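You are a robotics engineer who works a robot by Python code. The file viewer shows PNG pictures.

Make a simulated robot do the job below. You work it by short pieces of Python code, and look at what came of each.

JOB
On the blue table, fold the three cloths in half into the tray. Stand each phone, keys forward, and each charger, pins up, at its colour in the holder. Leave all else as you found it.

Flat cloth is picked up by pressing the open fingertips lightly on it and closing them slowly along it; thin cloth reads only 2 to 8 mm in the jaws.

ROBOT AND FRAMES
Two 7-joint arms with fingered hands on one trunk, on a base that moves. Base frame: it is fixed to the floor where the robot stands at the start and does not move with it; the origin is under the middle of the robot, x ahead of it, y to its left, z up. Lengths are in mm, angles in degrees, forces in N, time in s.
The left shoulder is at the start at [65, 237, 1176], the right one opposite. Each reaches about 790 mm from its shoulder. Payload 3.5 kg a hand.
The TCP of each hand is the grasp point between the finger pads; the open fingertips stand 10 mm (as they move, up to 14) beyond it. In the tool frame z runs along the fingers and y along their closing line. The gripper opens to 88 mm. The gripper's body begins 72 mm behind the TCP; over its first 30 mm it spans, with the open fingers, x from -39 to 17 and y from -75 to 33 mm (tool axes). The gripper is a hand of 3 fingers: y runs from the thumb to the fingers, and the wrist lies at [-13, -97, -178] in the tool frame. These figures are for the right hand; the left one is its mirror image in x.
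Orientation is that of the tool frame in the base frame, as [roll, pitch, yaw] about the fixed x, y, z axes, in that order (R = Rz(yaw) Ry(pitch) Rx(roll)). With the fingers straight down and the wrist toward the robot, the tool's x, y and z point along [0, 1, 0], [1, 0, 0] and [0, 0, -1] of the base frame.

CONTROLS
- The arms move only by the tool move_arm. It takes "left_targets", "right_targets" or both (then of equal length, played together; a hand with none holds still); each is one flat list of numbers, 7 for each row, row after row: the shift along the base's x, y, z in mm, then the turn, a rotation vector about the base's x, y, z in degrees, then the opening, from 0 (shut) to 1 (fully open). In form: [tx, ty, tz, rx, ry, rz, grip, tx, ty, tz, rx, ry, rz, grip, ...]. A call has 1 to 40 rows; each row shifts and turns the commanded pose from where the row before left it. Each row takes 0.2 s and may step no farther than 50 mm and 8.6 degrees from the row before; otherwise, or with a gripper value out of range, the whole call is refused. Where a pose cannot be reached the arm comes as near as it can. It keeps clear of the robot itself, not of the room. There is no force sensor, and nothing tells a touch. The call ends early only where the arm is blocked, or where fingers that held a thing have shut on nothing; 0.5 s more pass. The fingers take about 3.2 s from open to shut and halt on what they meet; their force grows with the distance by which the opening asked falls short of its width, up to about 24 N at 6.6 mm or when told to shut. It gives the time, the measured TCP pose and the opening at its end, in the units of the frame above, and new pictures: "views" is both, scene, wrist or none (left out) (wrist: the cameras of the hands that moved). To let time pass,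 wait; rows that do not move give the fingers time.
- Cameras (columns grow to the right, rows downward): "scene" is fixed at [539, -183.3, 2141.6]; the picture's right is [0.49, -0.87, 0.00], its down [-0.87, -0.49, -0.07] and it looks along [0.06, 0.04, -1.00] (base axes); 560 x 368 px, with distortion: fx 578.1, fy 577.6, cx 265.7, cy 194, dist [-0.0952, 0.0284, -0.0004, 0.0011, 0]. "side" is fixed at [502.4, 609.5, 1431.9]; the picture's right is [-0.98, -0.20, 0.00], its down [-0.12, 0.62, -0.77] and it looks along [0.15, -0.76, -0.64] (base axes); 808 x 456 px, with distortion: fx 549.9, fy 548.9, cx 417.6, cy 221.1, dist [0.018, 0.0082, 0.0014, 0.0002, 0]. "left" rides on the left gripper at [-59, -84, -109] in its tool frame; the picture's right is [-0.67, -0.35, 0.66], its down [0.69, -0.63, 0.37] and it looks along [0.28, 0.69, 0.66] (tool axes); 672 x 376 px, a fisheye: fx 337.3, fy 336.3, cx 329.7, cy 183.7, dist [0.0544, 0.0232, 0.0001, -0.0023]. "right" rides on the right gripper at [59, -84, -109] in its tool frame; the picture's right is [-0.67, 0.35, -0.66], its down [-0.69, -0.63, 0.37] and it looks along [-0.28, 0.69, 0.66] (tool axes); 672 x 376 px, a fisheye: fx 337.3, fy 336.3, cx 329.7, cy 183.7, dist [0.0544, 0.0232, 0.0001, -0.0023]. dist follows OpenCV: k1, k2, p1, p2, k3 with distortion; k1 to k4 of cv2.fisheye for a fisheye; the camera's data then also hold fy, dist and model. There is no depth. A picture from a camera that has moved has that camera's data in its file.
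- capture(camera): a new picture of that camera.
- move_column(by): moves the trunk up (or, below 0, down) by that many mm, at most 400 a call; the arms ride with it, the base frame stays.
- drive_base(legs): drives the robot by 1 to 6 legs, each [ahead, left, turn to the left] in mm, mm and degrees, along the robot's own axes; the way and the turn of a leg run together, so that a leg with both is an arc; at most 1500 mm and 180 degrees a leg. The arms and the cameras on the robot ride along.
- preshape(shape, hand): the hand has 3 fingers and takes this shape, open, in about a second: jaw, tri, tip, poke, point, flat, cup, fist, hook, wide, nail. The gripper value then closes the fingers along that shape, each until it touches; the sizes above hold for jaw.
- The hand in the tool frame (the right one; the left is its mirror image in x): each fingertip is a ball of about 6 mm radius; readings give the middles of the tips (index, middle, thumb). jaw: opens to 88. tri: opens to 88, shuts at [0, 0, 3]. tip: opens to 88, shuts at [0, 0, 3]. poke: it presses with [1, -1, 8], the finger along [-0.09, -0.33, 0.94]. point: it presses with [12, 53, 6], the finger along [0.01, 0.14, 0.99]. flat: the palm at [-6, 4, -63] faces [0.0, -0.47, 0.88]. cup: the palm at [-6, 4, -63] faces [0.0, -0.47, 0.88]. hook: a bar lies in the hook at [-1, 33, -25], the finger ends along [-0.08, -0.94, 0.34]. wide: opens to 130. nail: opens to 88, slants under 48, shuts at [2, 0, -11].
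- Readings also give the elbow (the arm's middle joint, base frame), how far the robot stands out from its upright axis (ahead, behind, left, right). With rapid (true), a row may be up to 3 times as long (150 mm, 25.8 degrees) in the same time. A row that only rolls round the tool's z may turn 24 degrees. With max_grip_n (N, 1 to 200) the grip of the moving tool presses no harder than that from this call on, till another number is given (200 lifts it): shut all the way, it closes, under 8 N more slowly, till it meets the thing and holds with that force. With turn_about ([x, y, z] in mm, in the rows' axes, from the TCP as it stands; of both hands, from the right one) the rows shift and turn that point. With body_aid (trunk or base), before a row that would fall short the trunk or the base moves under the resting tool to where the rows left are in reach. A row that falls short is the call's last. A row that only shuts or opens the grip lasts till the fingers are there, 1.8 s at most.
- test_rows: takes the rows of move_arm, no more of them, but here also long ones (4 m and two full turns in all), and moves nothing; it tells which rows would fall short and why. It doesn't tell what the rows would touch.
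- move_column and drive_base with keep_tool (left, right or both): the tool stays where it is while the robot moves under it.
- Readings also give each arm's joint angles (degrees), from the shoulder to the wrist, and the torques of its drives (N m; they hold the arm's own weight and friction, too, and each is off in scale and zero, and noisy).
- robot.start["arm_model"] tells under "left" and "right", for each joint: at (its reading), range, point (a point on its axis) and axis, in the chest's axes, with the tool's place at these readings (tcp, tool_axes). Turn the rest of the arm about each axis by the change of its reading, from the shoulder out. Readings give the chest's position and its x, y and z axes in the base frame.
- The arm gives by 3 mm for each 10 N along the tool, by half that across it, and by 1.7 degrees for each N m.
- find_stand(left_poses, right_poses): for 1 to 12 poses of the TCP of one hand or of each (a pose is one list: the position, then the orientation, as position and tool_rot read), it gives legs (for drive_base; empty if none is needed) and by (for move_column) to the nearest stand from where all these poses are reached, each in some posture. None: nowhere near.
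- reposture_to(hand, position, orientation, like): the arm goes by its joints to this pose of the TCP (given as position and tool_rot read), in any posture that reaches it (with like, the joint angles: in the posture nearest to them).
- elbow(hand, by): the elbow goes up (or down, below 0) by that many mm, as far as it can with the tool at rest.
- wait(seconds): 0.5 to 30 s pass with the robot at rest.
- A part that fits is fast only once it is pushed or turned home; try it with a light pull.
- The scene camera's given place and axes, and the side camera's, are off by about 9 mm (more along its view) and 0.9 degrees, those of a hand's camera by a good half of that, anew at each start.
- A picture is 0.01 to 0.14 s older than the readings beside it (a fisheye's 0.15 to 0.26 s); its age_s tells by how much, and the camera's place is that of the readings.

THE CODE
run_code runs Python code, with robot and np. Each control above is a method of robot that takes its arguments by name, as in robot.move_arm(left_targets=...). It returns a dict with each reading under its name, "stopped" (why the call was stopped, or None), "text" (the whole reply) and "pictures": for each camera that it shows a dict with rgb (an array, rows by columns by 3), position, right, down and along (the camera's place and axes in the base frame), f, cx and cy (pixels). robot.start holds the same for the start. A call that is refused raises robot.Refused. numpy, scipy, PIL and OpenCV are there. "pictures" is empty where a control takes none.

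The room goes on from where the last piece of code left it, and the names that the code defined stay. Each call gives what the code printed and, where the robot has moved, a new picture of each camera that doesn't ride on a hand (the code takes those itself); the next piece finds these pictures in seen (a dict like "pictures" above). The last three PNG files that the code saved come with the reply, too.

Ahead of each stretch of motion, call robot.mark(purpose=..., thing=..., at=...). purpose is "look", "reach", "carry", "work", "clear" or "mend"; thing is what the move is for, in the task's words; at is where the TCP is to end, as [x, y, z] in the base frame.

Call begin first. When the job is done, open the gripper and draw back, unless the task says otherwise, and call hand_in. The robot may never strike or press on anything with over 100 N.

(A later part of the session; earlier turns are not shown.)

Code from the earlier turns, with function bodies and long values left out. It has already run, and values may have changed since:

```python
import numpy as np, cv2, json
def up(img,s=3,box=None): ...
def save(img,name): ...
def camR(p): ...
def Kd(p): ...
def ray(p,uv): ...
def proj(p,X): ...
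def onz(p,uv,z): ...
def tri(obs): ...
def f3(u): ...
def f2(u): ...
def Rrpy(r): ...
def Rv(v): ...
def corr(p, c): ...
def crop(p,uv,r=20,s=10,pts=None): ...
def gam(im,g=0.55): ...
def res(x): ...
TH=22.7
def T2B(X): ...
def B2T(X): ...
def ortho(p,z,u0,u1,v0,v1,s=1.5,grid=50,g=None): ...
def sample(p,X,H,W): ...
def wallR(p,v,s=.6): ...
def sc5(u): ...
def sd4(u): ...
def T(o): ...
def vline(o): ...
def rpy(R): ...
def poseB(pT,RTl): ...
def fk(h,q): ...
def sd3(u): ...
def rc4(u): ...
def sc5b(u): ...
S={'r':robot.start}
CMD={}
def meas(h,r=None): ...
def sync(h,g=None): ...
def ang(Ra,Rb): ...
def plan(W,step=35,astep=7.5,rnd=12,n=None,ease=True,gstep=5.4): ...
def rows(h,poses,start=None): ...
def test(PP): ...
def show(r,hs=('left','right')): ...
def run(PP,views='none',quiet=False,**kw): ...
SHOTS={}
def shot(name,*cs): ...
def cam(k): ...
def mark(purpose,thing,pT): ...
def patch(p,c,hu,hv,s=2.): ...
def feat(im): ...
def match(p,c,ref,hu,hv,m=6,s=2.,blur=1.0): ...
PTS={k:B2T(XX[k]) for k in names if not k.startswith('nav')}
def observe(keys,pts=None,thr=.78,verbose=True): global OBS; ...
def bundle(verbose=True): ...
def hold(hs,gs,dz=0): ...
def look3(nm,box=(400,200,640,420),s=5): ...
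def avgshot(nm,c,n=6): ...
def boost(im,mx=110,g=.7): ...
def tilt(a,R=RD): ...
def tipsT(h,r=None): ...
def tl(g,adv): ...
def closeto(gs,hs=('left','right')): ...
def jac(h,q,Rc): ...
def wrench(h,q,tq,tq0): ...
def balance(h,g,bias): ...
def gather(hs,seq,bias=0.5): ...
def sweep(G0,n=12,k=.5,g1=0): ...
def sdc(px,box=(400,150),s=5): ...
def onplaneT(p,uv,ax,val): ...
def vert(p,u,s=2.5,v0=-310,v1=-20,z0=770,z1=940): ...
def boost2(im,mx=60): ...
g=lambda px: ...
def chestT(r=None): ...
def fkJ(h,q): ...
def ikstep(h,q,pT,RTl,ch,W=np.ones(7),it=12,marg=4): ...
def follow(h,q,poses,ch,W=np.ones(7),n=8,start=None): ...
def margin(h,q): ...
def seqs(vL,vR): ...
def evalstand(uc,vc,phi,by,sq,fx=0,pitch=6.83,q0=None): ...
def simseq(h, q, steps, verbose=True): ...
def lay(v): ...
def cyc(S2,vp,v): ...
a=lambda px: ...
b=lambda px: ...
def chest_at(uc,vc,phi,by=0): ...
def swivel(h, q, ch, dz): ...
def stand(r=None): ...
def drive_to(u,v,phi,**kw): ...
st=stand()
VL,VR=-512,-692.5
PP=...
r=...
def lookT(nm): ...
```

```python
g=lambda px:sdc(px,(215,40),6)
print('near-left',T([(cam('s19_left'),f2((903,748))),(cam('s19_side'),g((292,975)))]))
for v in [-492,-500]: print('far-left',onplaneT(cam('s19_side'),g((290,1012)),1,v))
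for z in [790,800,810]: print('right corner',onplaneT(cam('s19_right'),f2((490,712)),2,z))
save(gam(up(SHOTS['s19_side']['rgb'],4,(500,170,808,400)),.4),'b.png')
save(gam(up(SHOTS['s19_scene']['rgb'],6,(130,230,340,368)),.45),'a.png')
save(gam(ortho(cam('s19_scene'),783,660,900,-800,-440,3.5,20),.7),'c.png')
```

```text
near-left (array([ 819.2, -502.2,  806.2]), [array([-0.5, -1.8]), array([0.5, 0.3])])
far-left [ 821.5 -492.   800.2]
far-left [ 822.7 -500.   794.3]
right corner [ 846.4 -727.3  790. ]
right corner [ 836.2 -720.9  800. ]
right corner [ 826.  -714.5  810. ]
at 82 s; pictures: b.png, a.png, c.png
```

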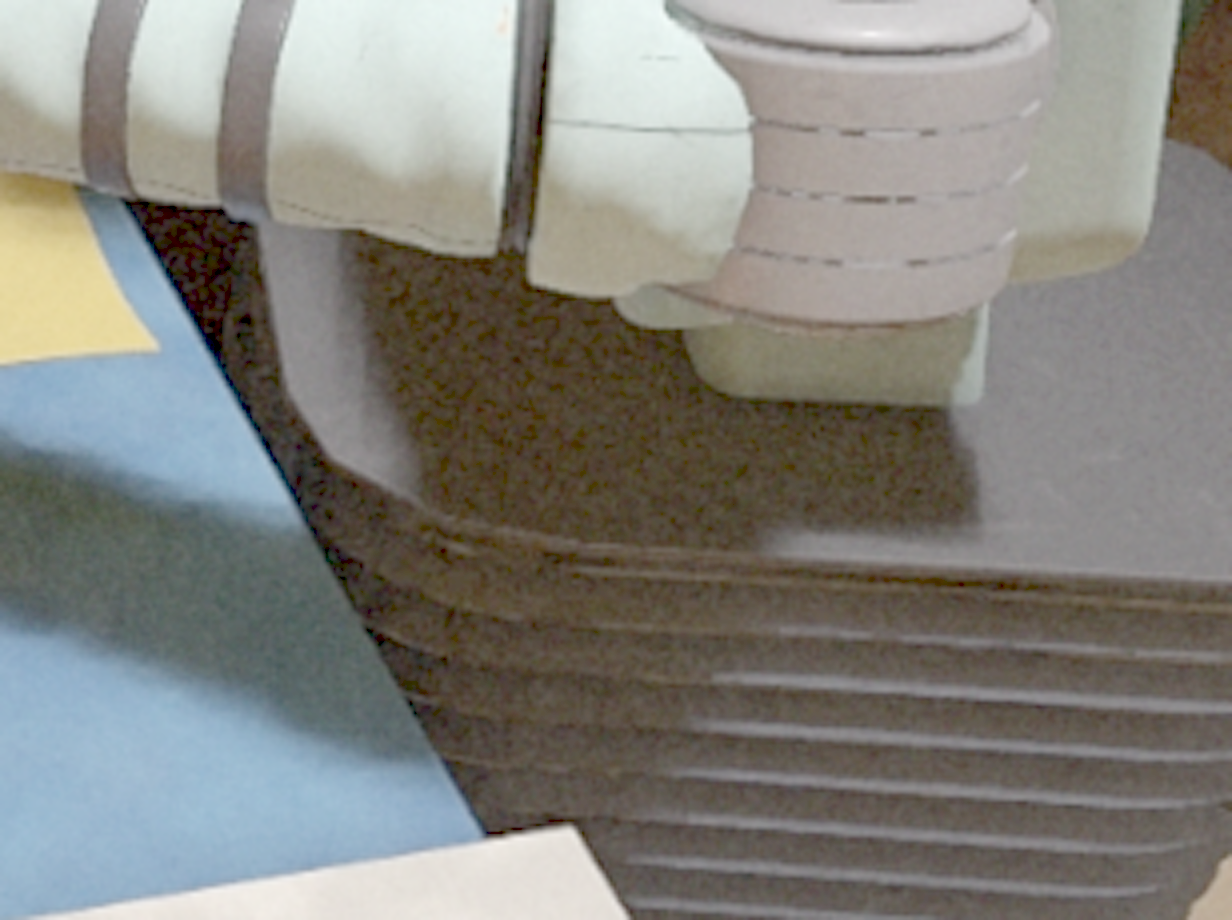

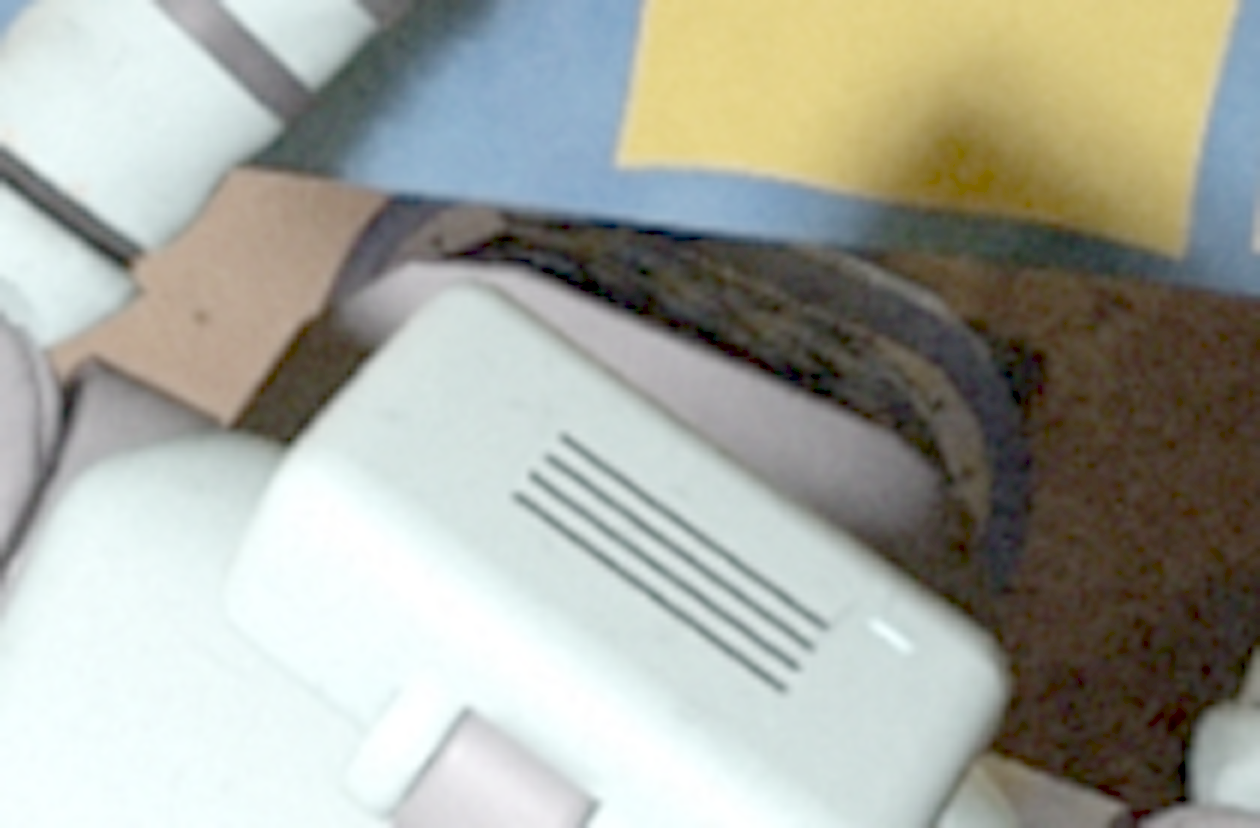

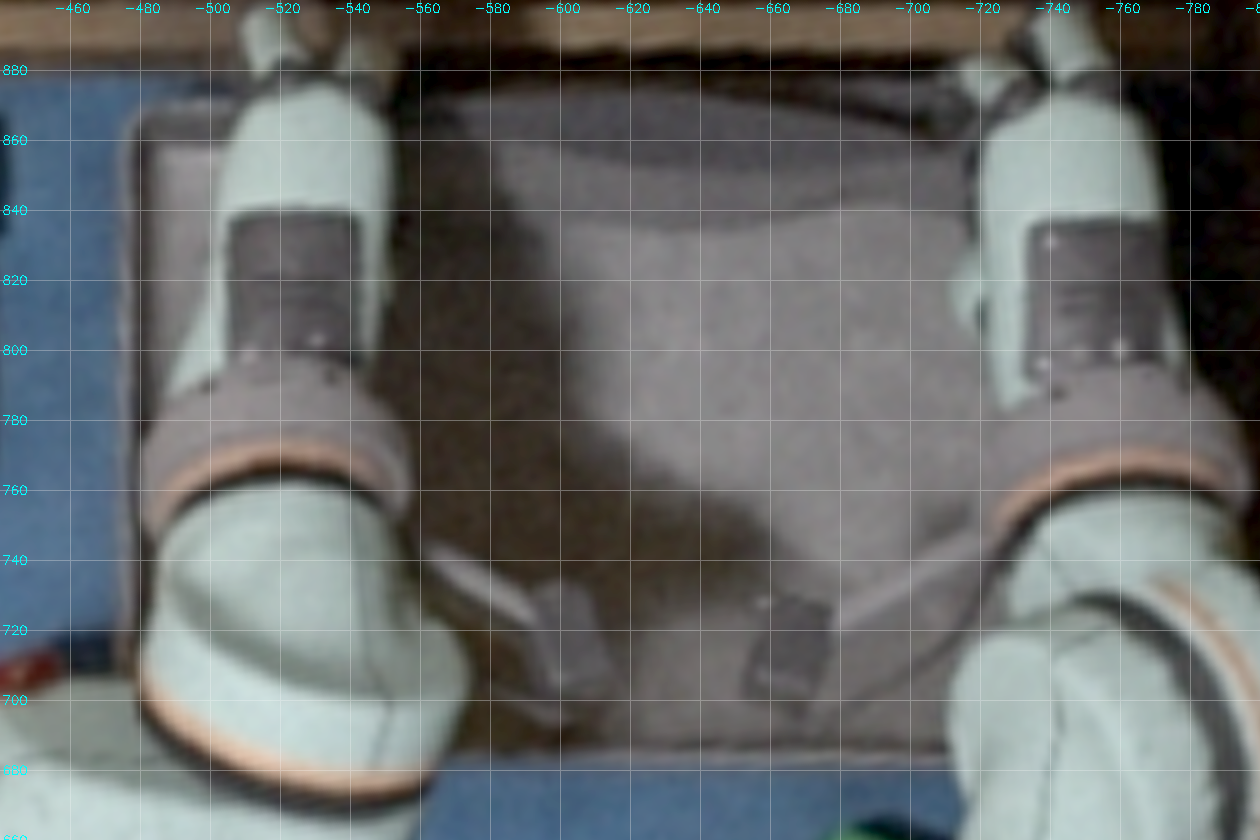

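```python
def laypath(dz=0,u0=826,uend=736):
    return plan({h:[((u0-2,v,880+dz),tilt(32),0),((u0-18,v,866+dz),tilt(29),0),((u0-46,v,840+dz),tilt(24),0),((uend+16,v,815+dz),tilt(19),0),((uend,v,803+dz),tilt(16),0)] for h,v in [('left',VL),('right',VR)]},step=12)
PP=laypath()
if test(PP): r=run(PP)
lookT('s20')
```

```text
TEST 13 rows: ['every row is in reach']
left at [ 734.6 -511.3  802.9] err [-1.4  0.7 -0.1] rot [-0.2 -0.1  0.1] open 2.8 elbow [ 504.5 -221.9  946. ] q [89.7, 8.4, -57.6, 56.5, 42.2, -99.5, 111.2]
   tips [[-14.0, 9.8, 2.9], [10.3, 5.8, 2.2], [-6.3, 3.2, -0.9]] tq [18.65, 5.31, 3.77, 2.37, -0.51, -0.51, -0.01]
right at [ 735.  -692.3  803.1] err [-1.   0.2  0.1] rot [ 0.   0.1 -0.2] open 3.0 elbow [ 324.9 -648.6  851. ] q [61.8, 21.9, 3.8, 70.9, 48.3, -74.9, 11.5]
   tips [[6.6, 5.0, 1.4], [-8.1, 10.4, 2.8], [-2.0, 0.4, 0.3]] tq [13.85, 6.08, 2.2, 4.66, -0.12, 0.32, 0.03]
t 85.4 chest [ 134.3 -280.8 1035.2] travel [-122.0, 333.0]
at 85 s; pictures: scene, side, a.png, c.png
```

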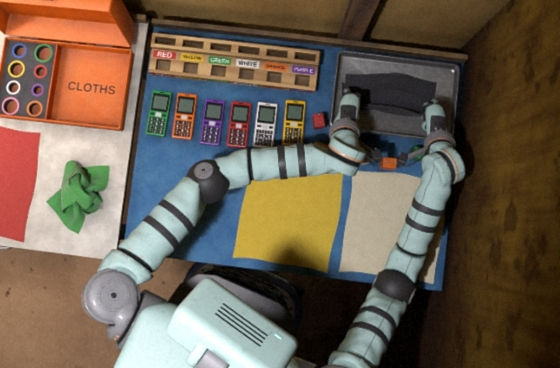

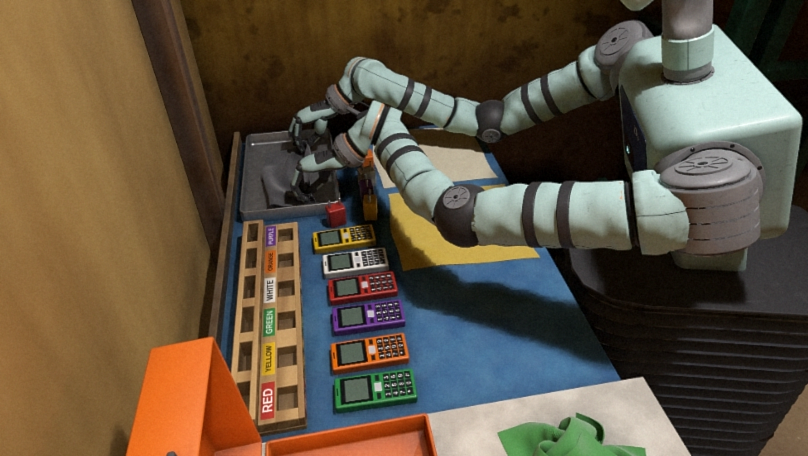

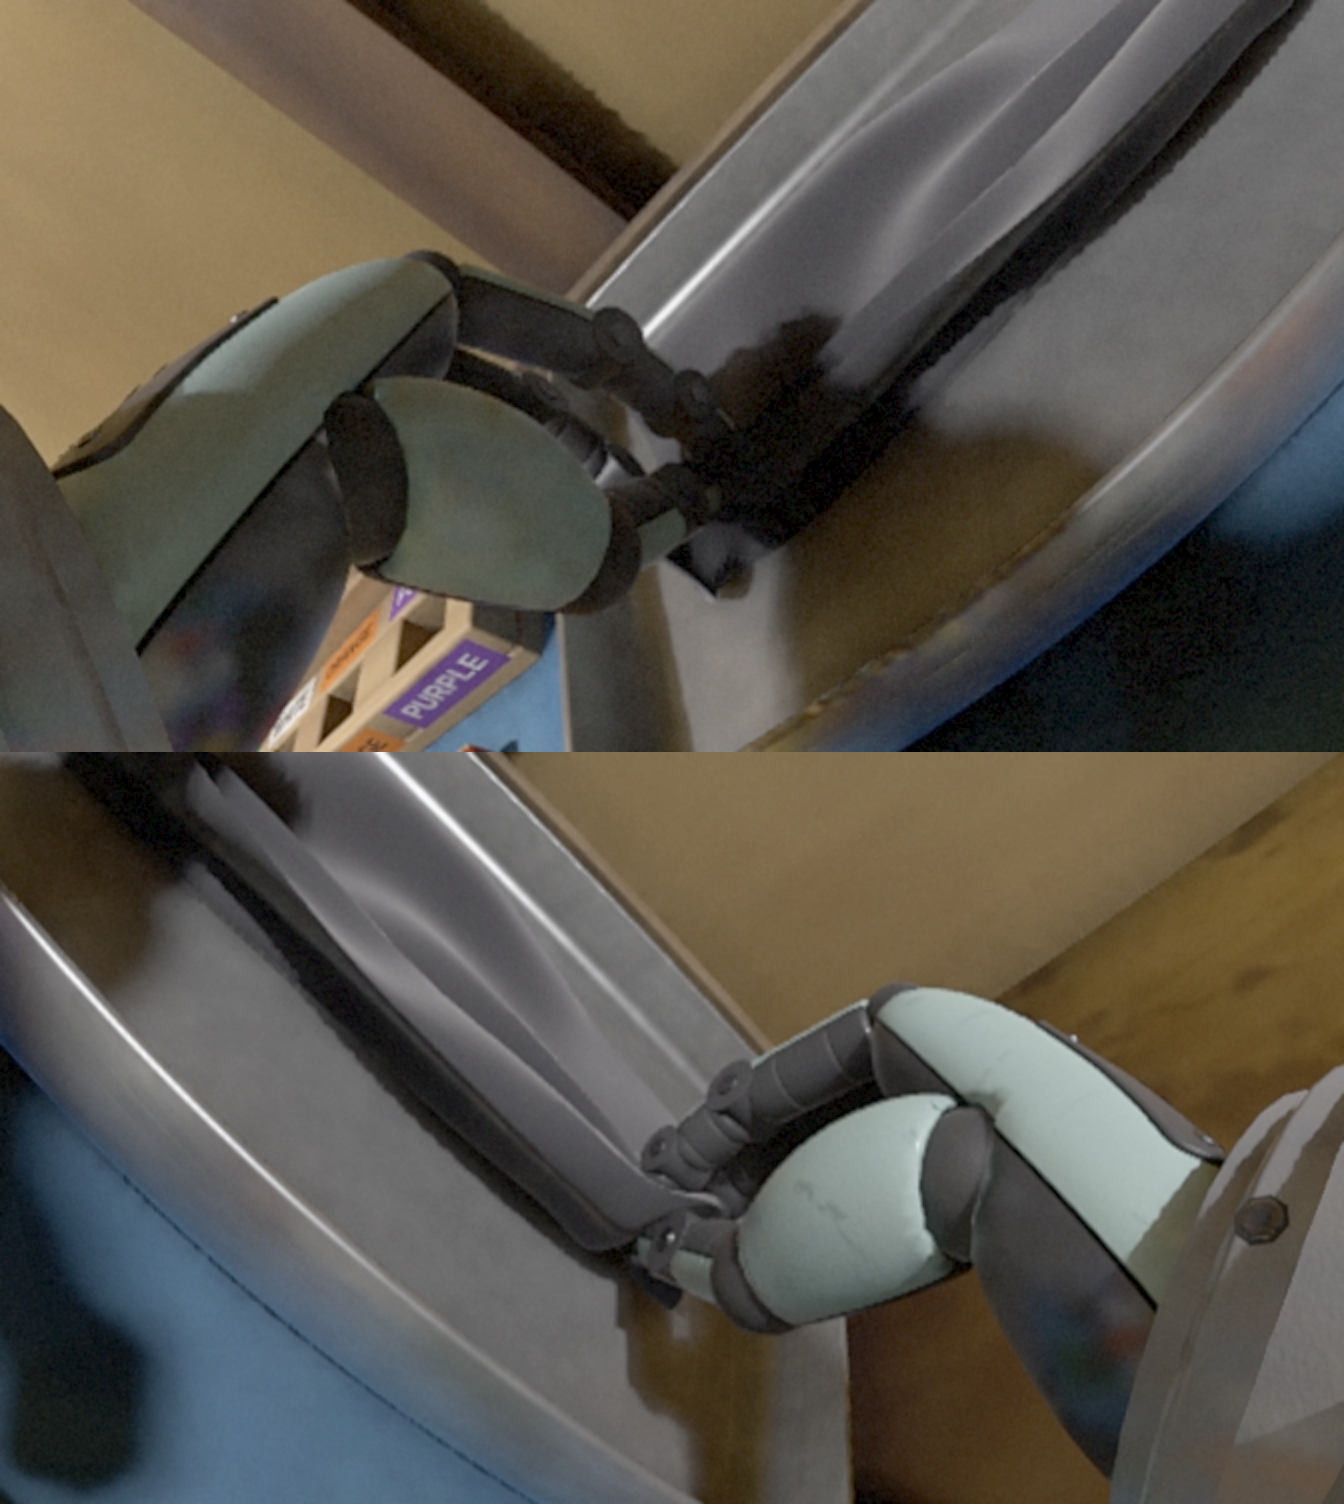

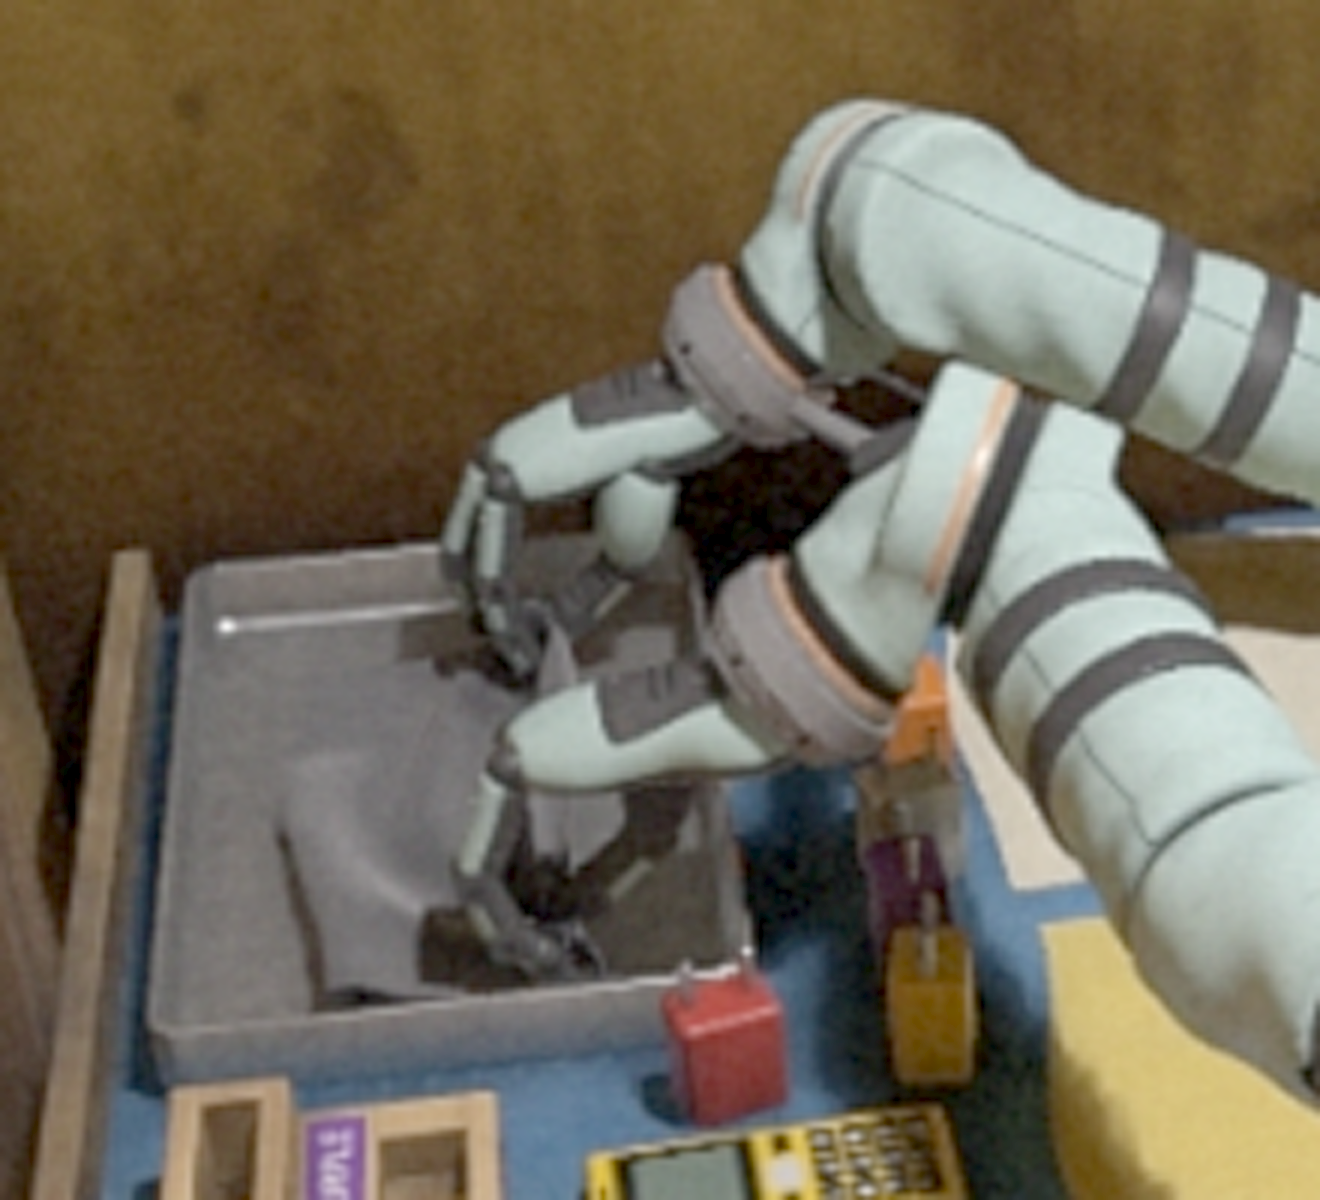

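```python
avgshot('s20','scene',4);b=avgshot('s20','side',6)
save(boost(ortho(cam('s20_scene'),785,660,900,-800,-440,3.5,20),150),'a.png')
save(boost(up(b,12,(235,130,345,225)),130),'b.png')
save(np.vstack([boost(ortho(cam('s20_left'),785,680,880,-780,-460,3.5,20),150),boost(ortho(cam('s20_right'),785,680,880,-780,-460,3.5,20),150)]),'c.png')
```

```text
at 85 s; pictures: a.png, b.png, c.png
```

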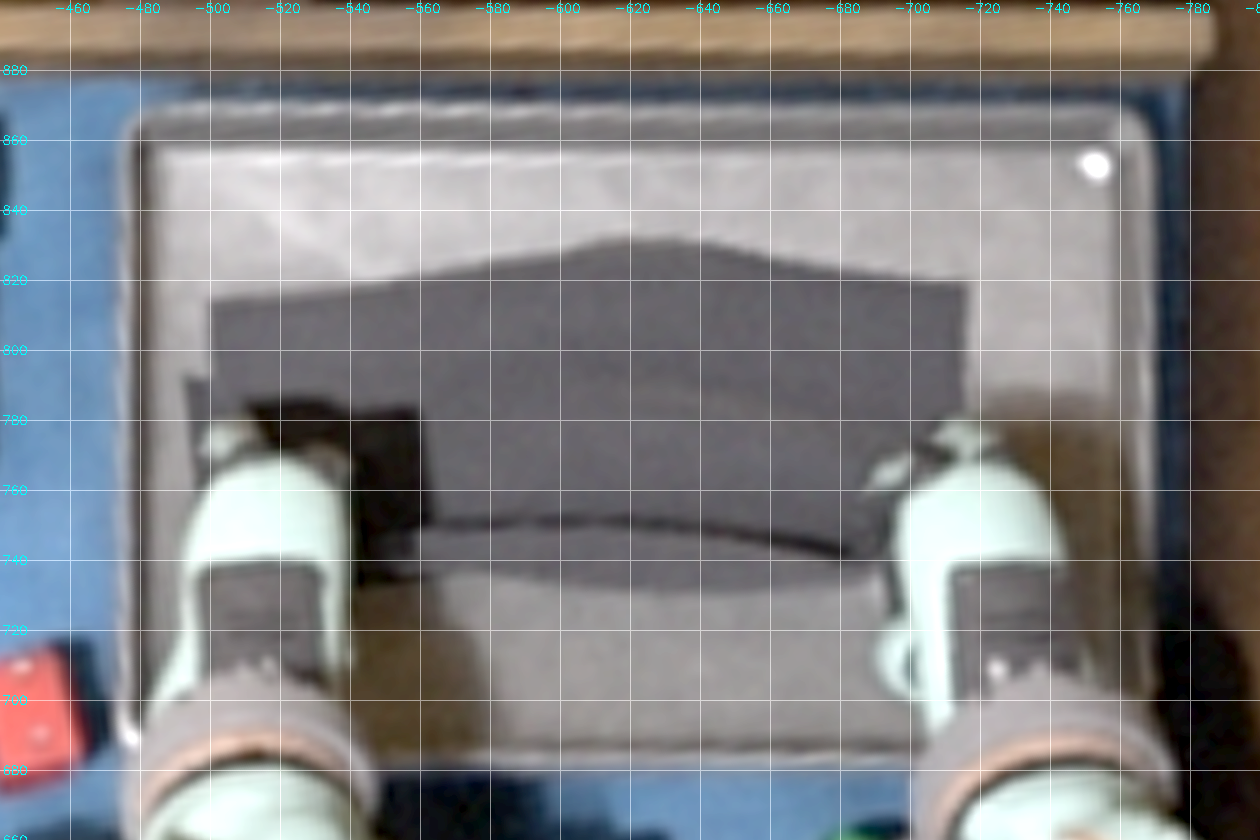

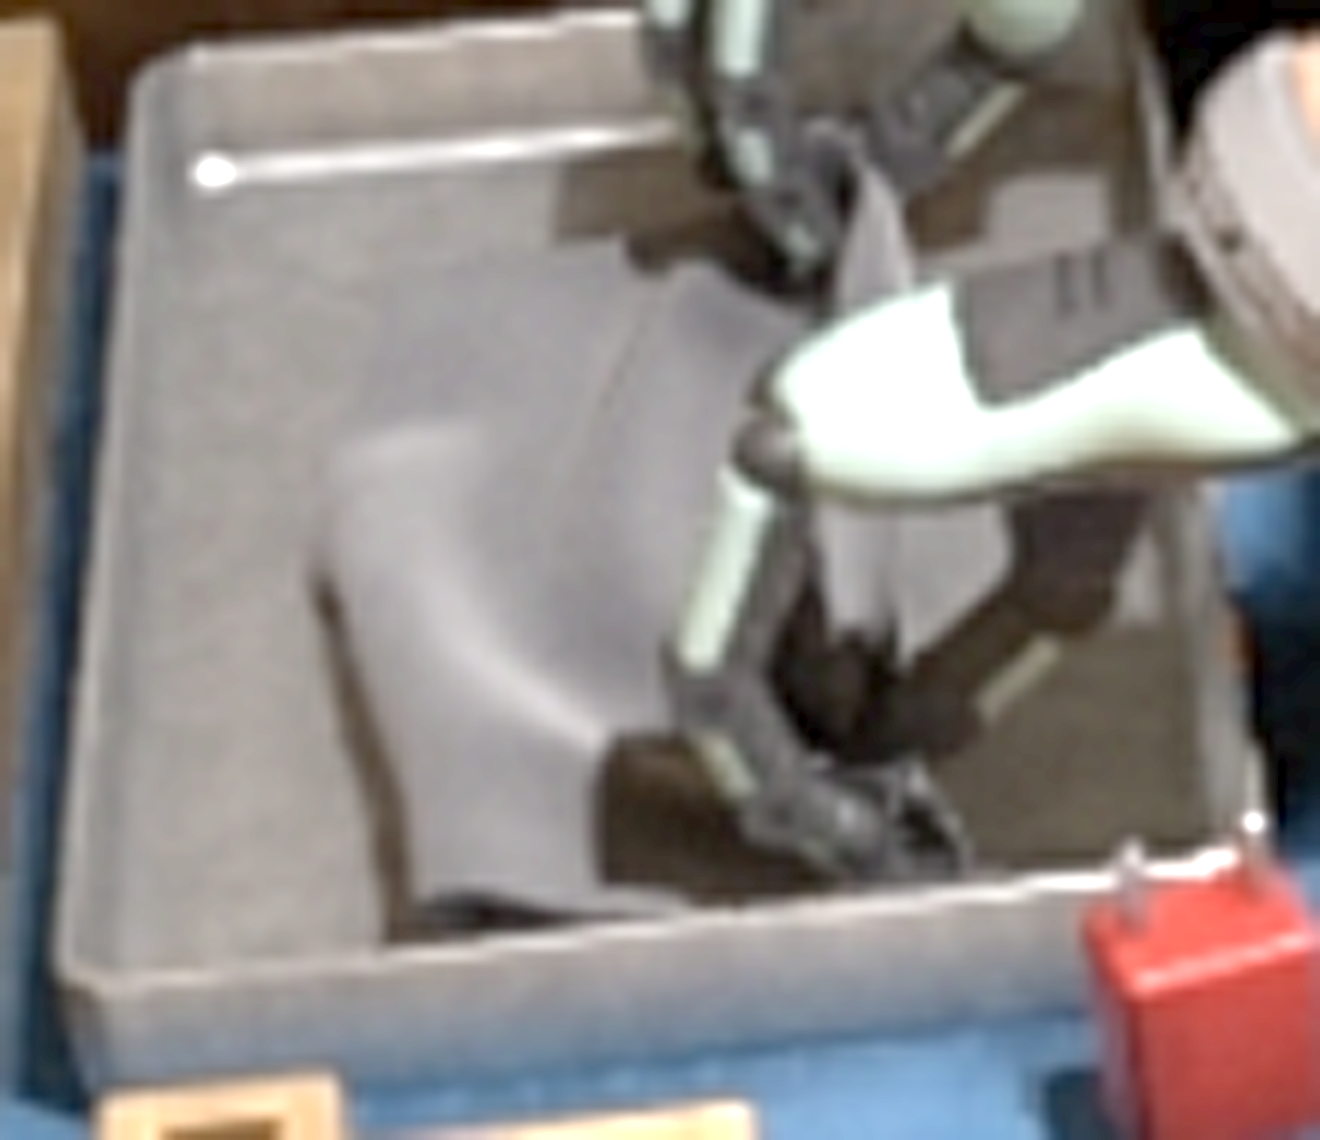

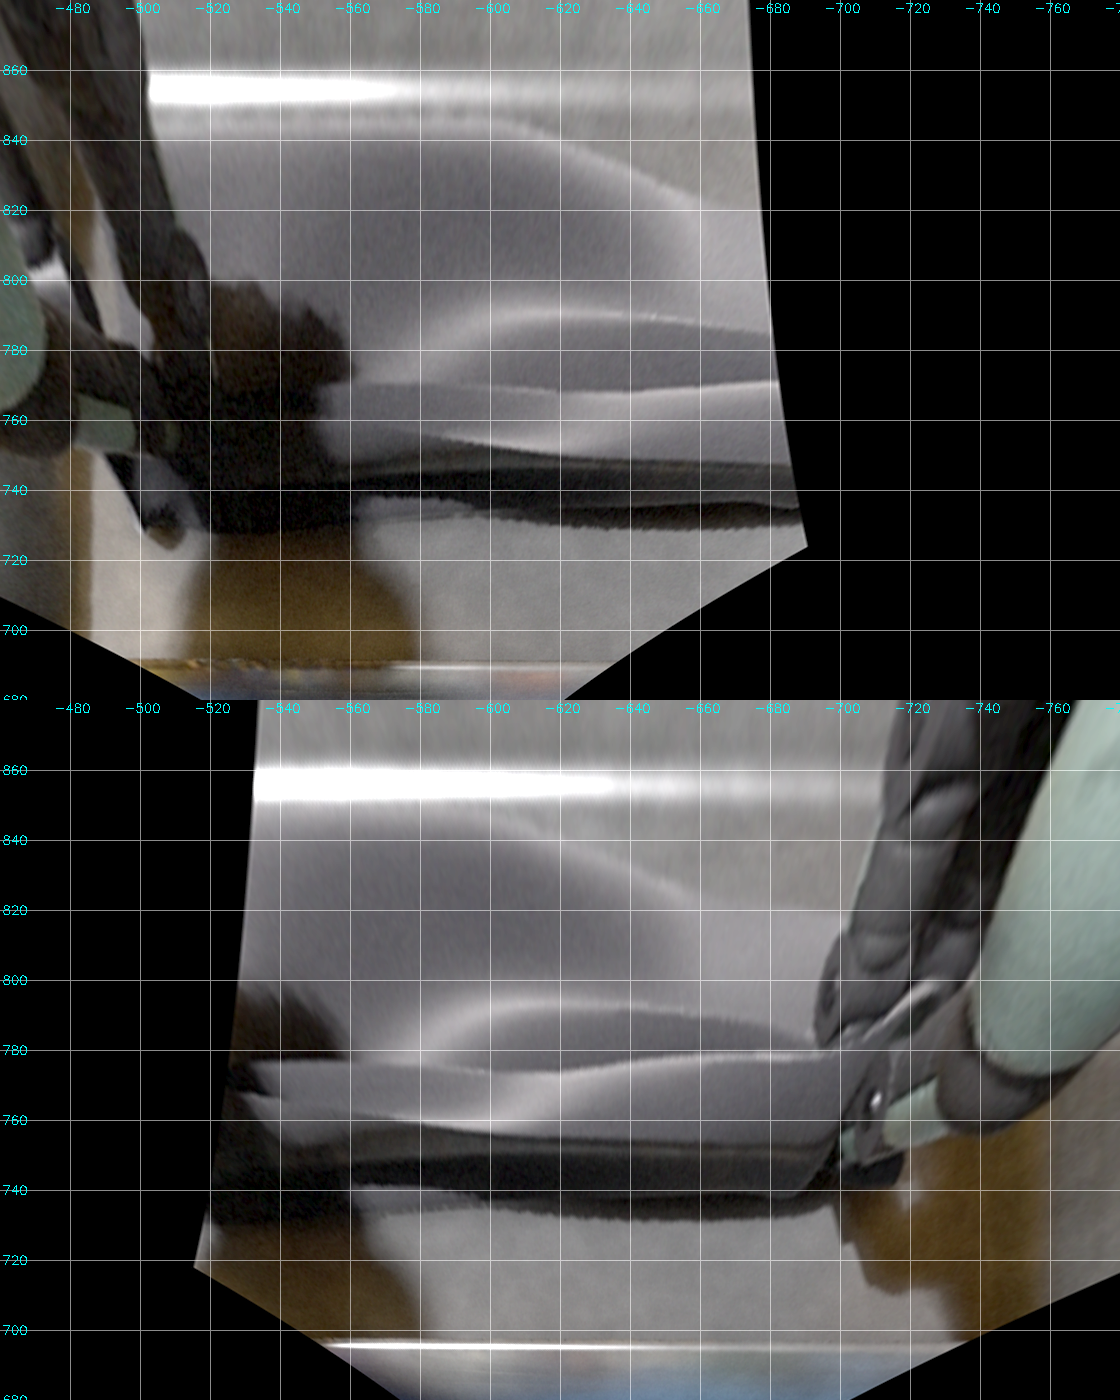

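```python
PP=plan({h:[((714,v,807),tilt(11),0)] for h,v in [('left',VL),('right',VR)]},step=7)
r=run(PP)
def lookT2(nm):
    avgshot(nm,'scene',3);b=avgshot(nm,'side',4)
    save(boost(ortho(cam(nm+'_scene'),785,660,900,-800,-440,3.5,20),BM[0]),'a.png')
    save(boost(up(b,10,(235,120,355,225)),BM[1]),'b.png')
BM=[150,130]
lookT2('s21')
```

```text
left at [ 712.7 -510.8  807. ] err [-1.3  1.2  0. ] rot [-0.1 -0.3  0.1] open 2.8 elbow [ 504.7 -218.7  942. ] q [88.5, 8.3, -53.7, 60.6, 47.3, -106.2, 111.6]
   tips [[-14.0, 9.8, 2.9], [10.3, 5.8, 2.2], [-6.3, 3.2, -0.9]] tq [18.85, 5.32, 3.85, 2.79, -0.58, -0.47, 0.09]
right at [ 713.  -692.   806.7] err [-1.   0.5 -0.3] rot [ 0.1  0.1 -0.2] open 3.0 elbow [ 322.4 -651.9  851. ] q [61.3, 22.5, 4.4, 74.8, 51.4, -85.3, 16.6]
   tips [[6.6, 5.0, 1.4], [-8.1, 10.4, 2.8], [-2.0, 0.4, 0.3]] tq [13.46, 5.81, 2.31, 4.72, -0.16, 0.36, 0.01]
t 87.0 chest [ 134.3 -280.8 1035.1] travel [-122.0, 333.0]
at 87 s; pictures: scene, side, a.png, b.png
```

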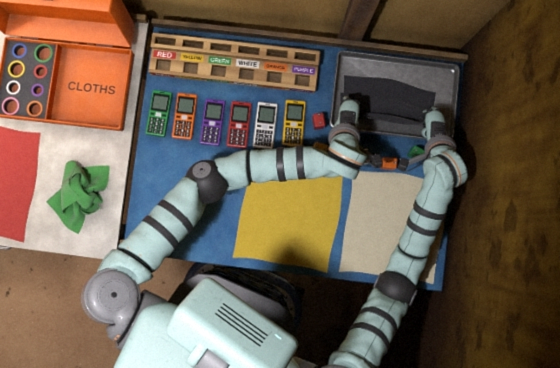

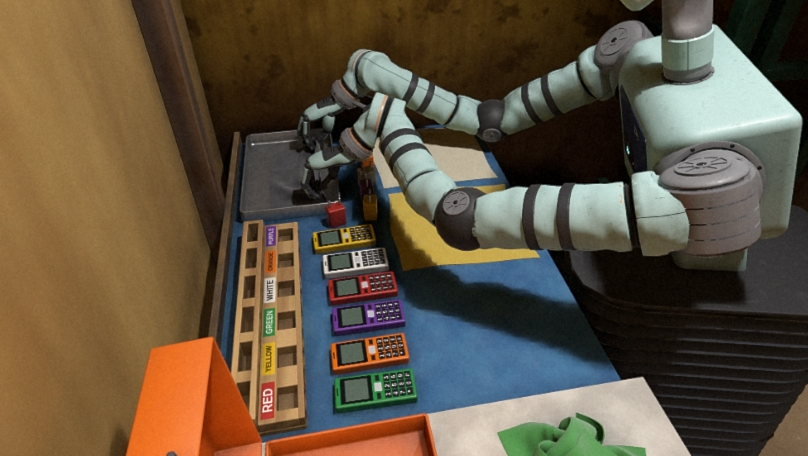

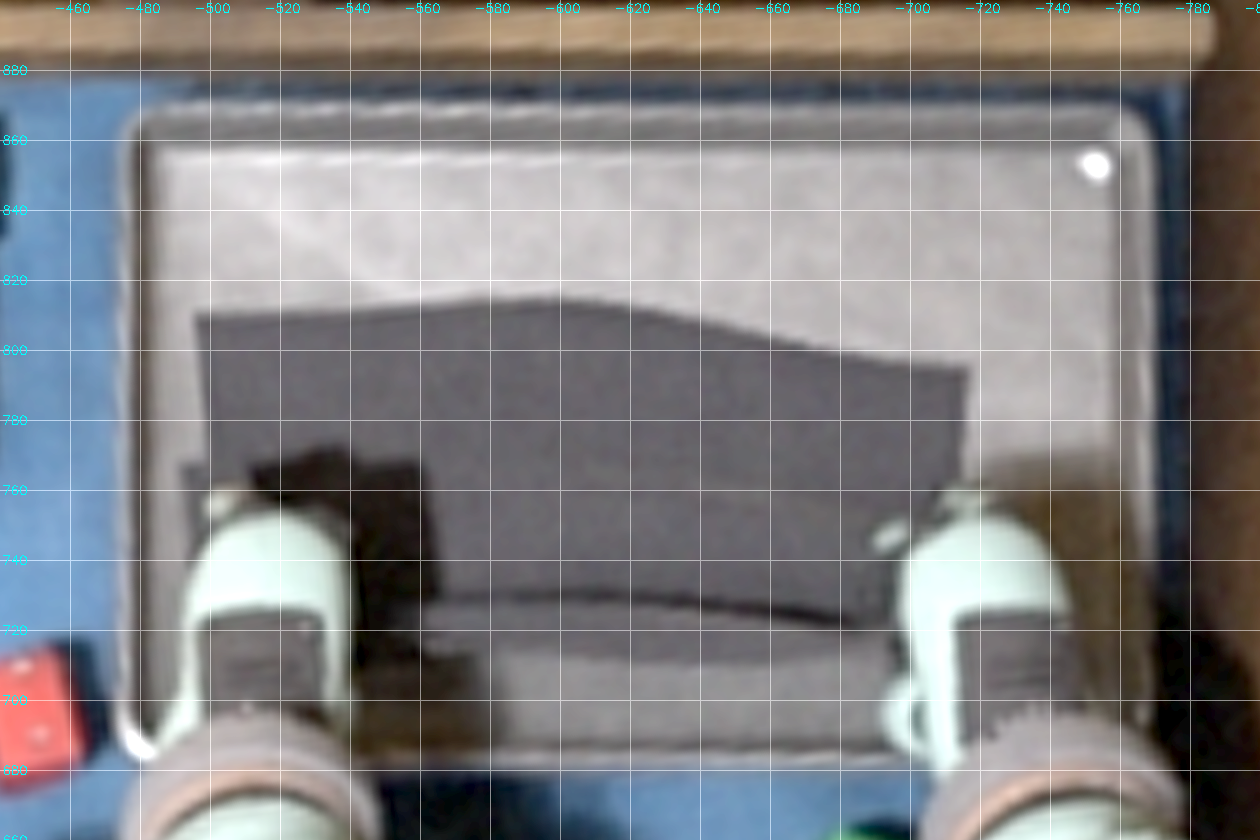

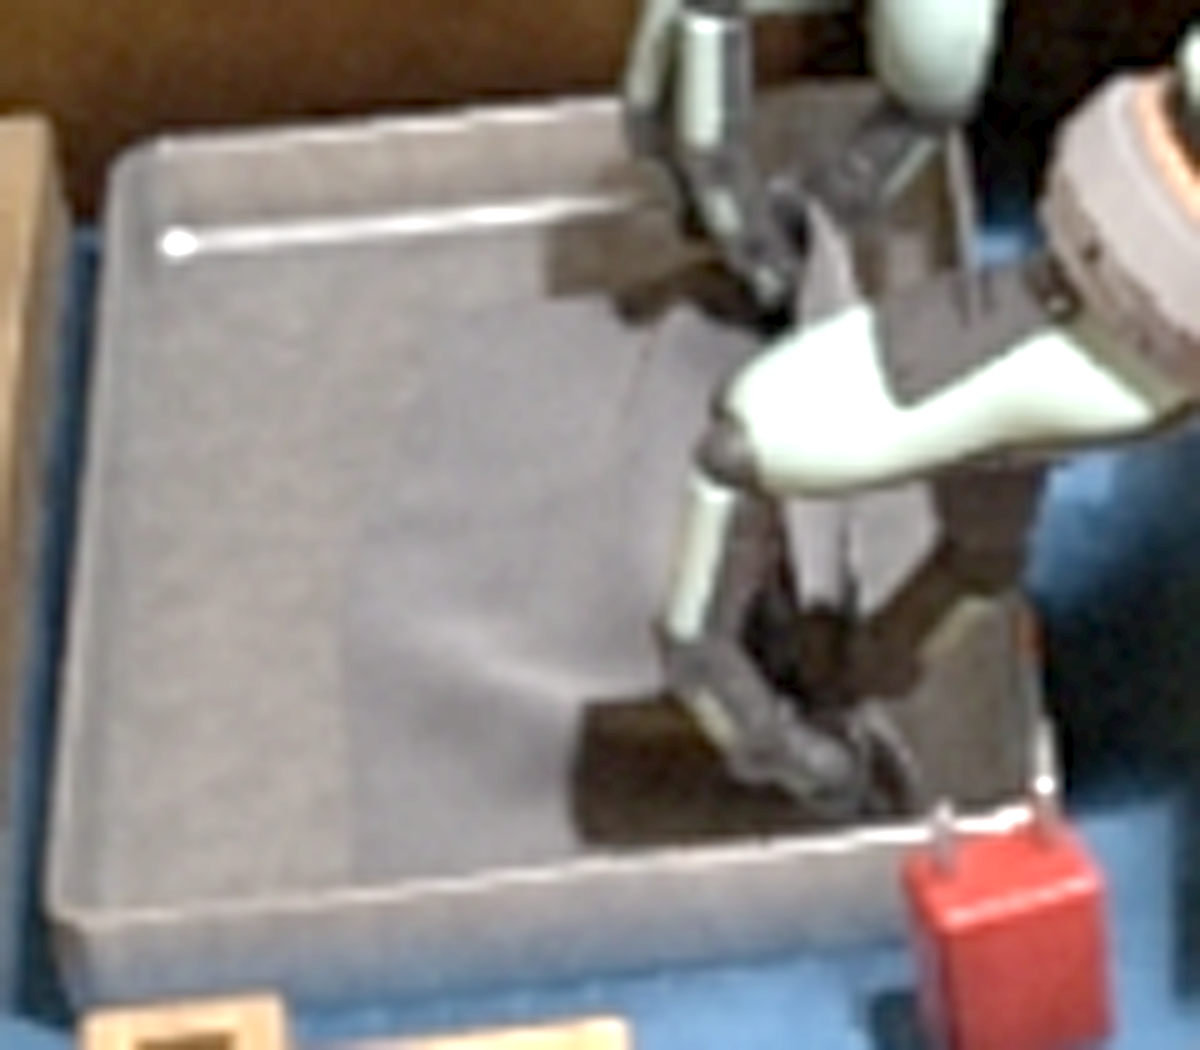

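```python
a=avgshot('s21','left',5);b=avgshot('s21','right',5)
save(boost(up(a,4,(240,30,600,340)),120),'a.png');save(boost(up(b,4,(60,0,420,310)),140),'b.png')
save(boost(ortho(cam('s21_scene'),785,690,830,-560,-460,9,0),150),'c.png')
```

```text
at 87 s; pictures: a.png, b.png, c.png
```

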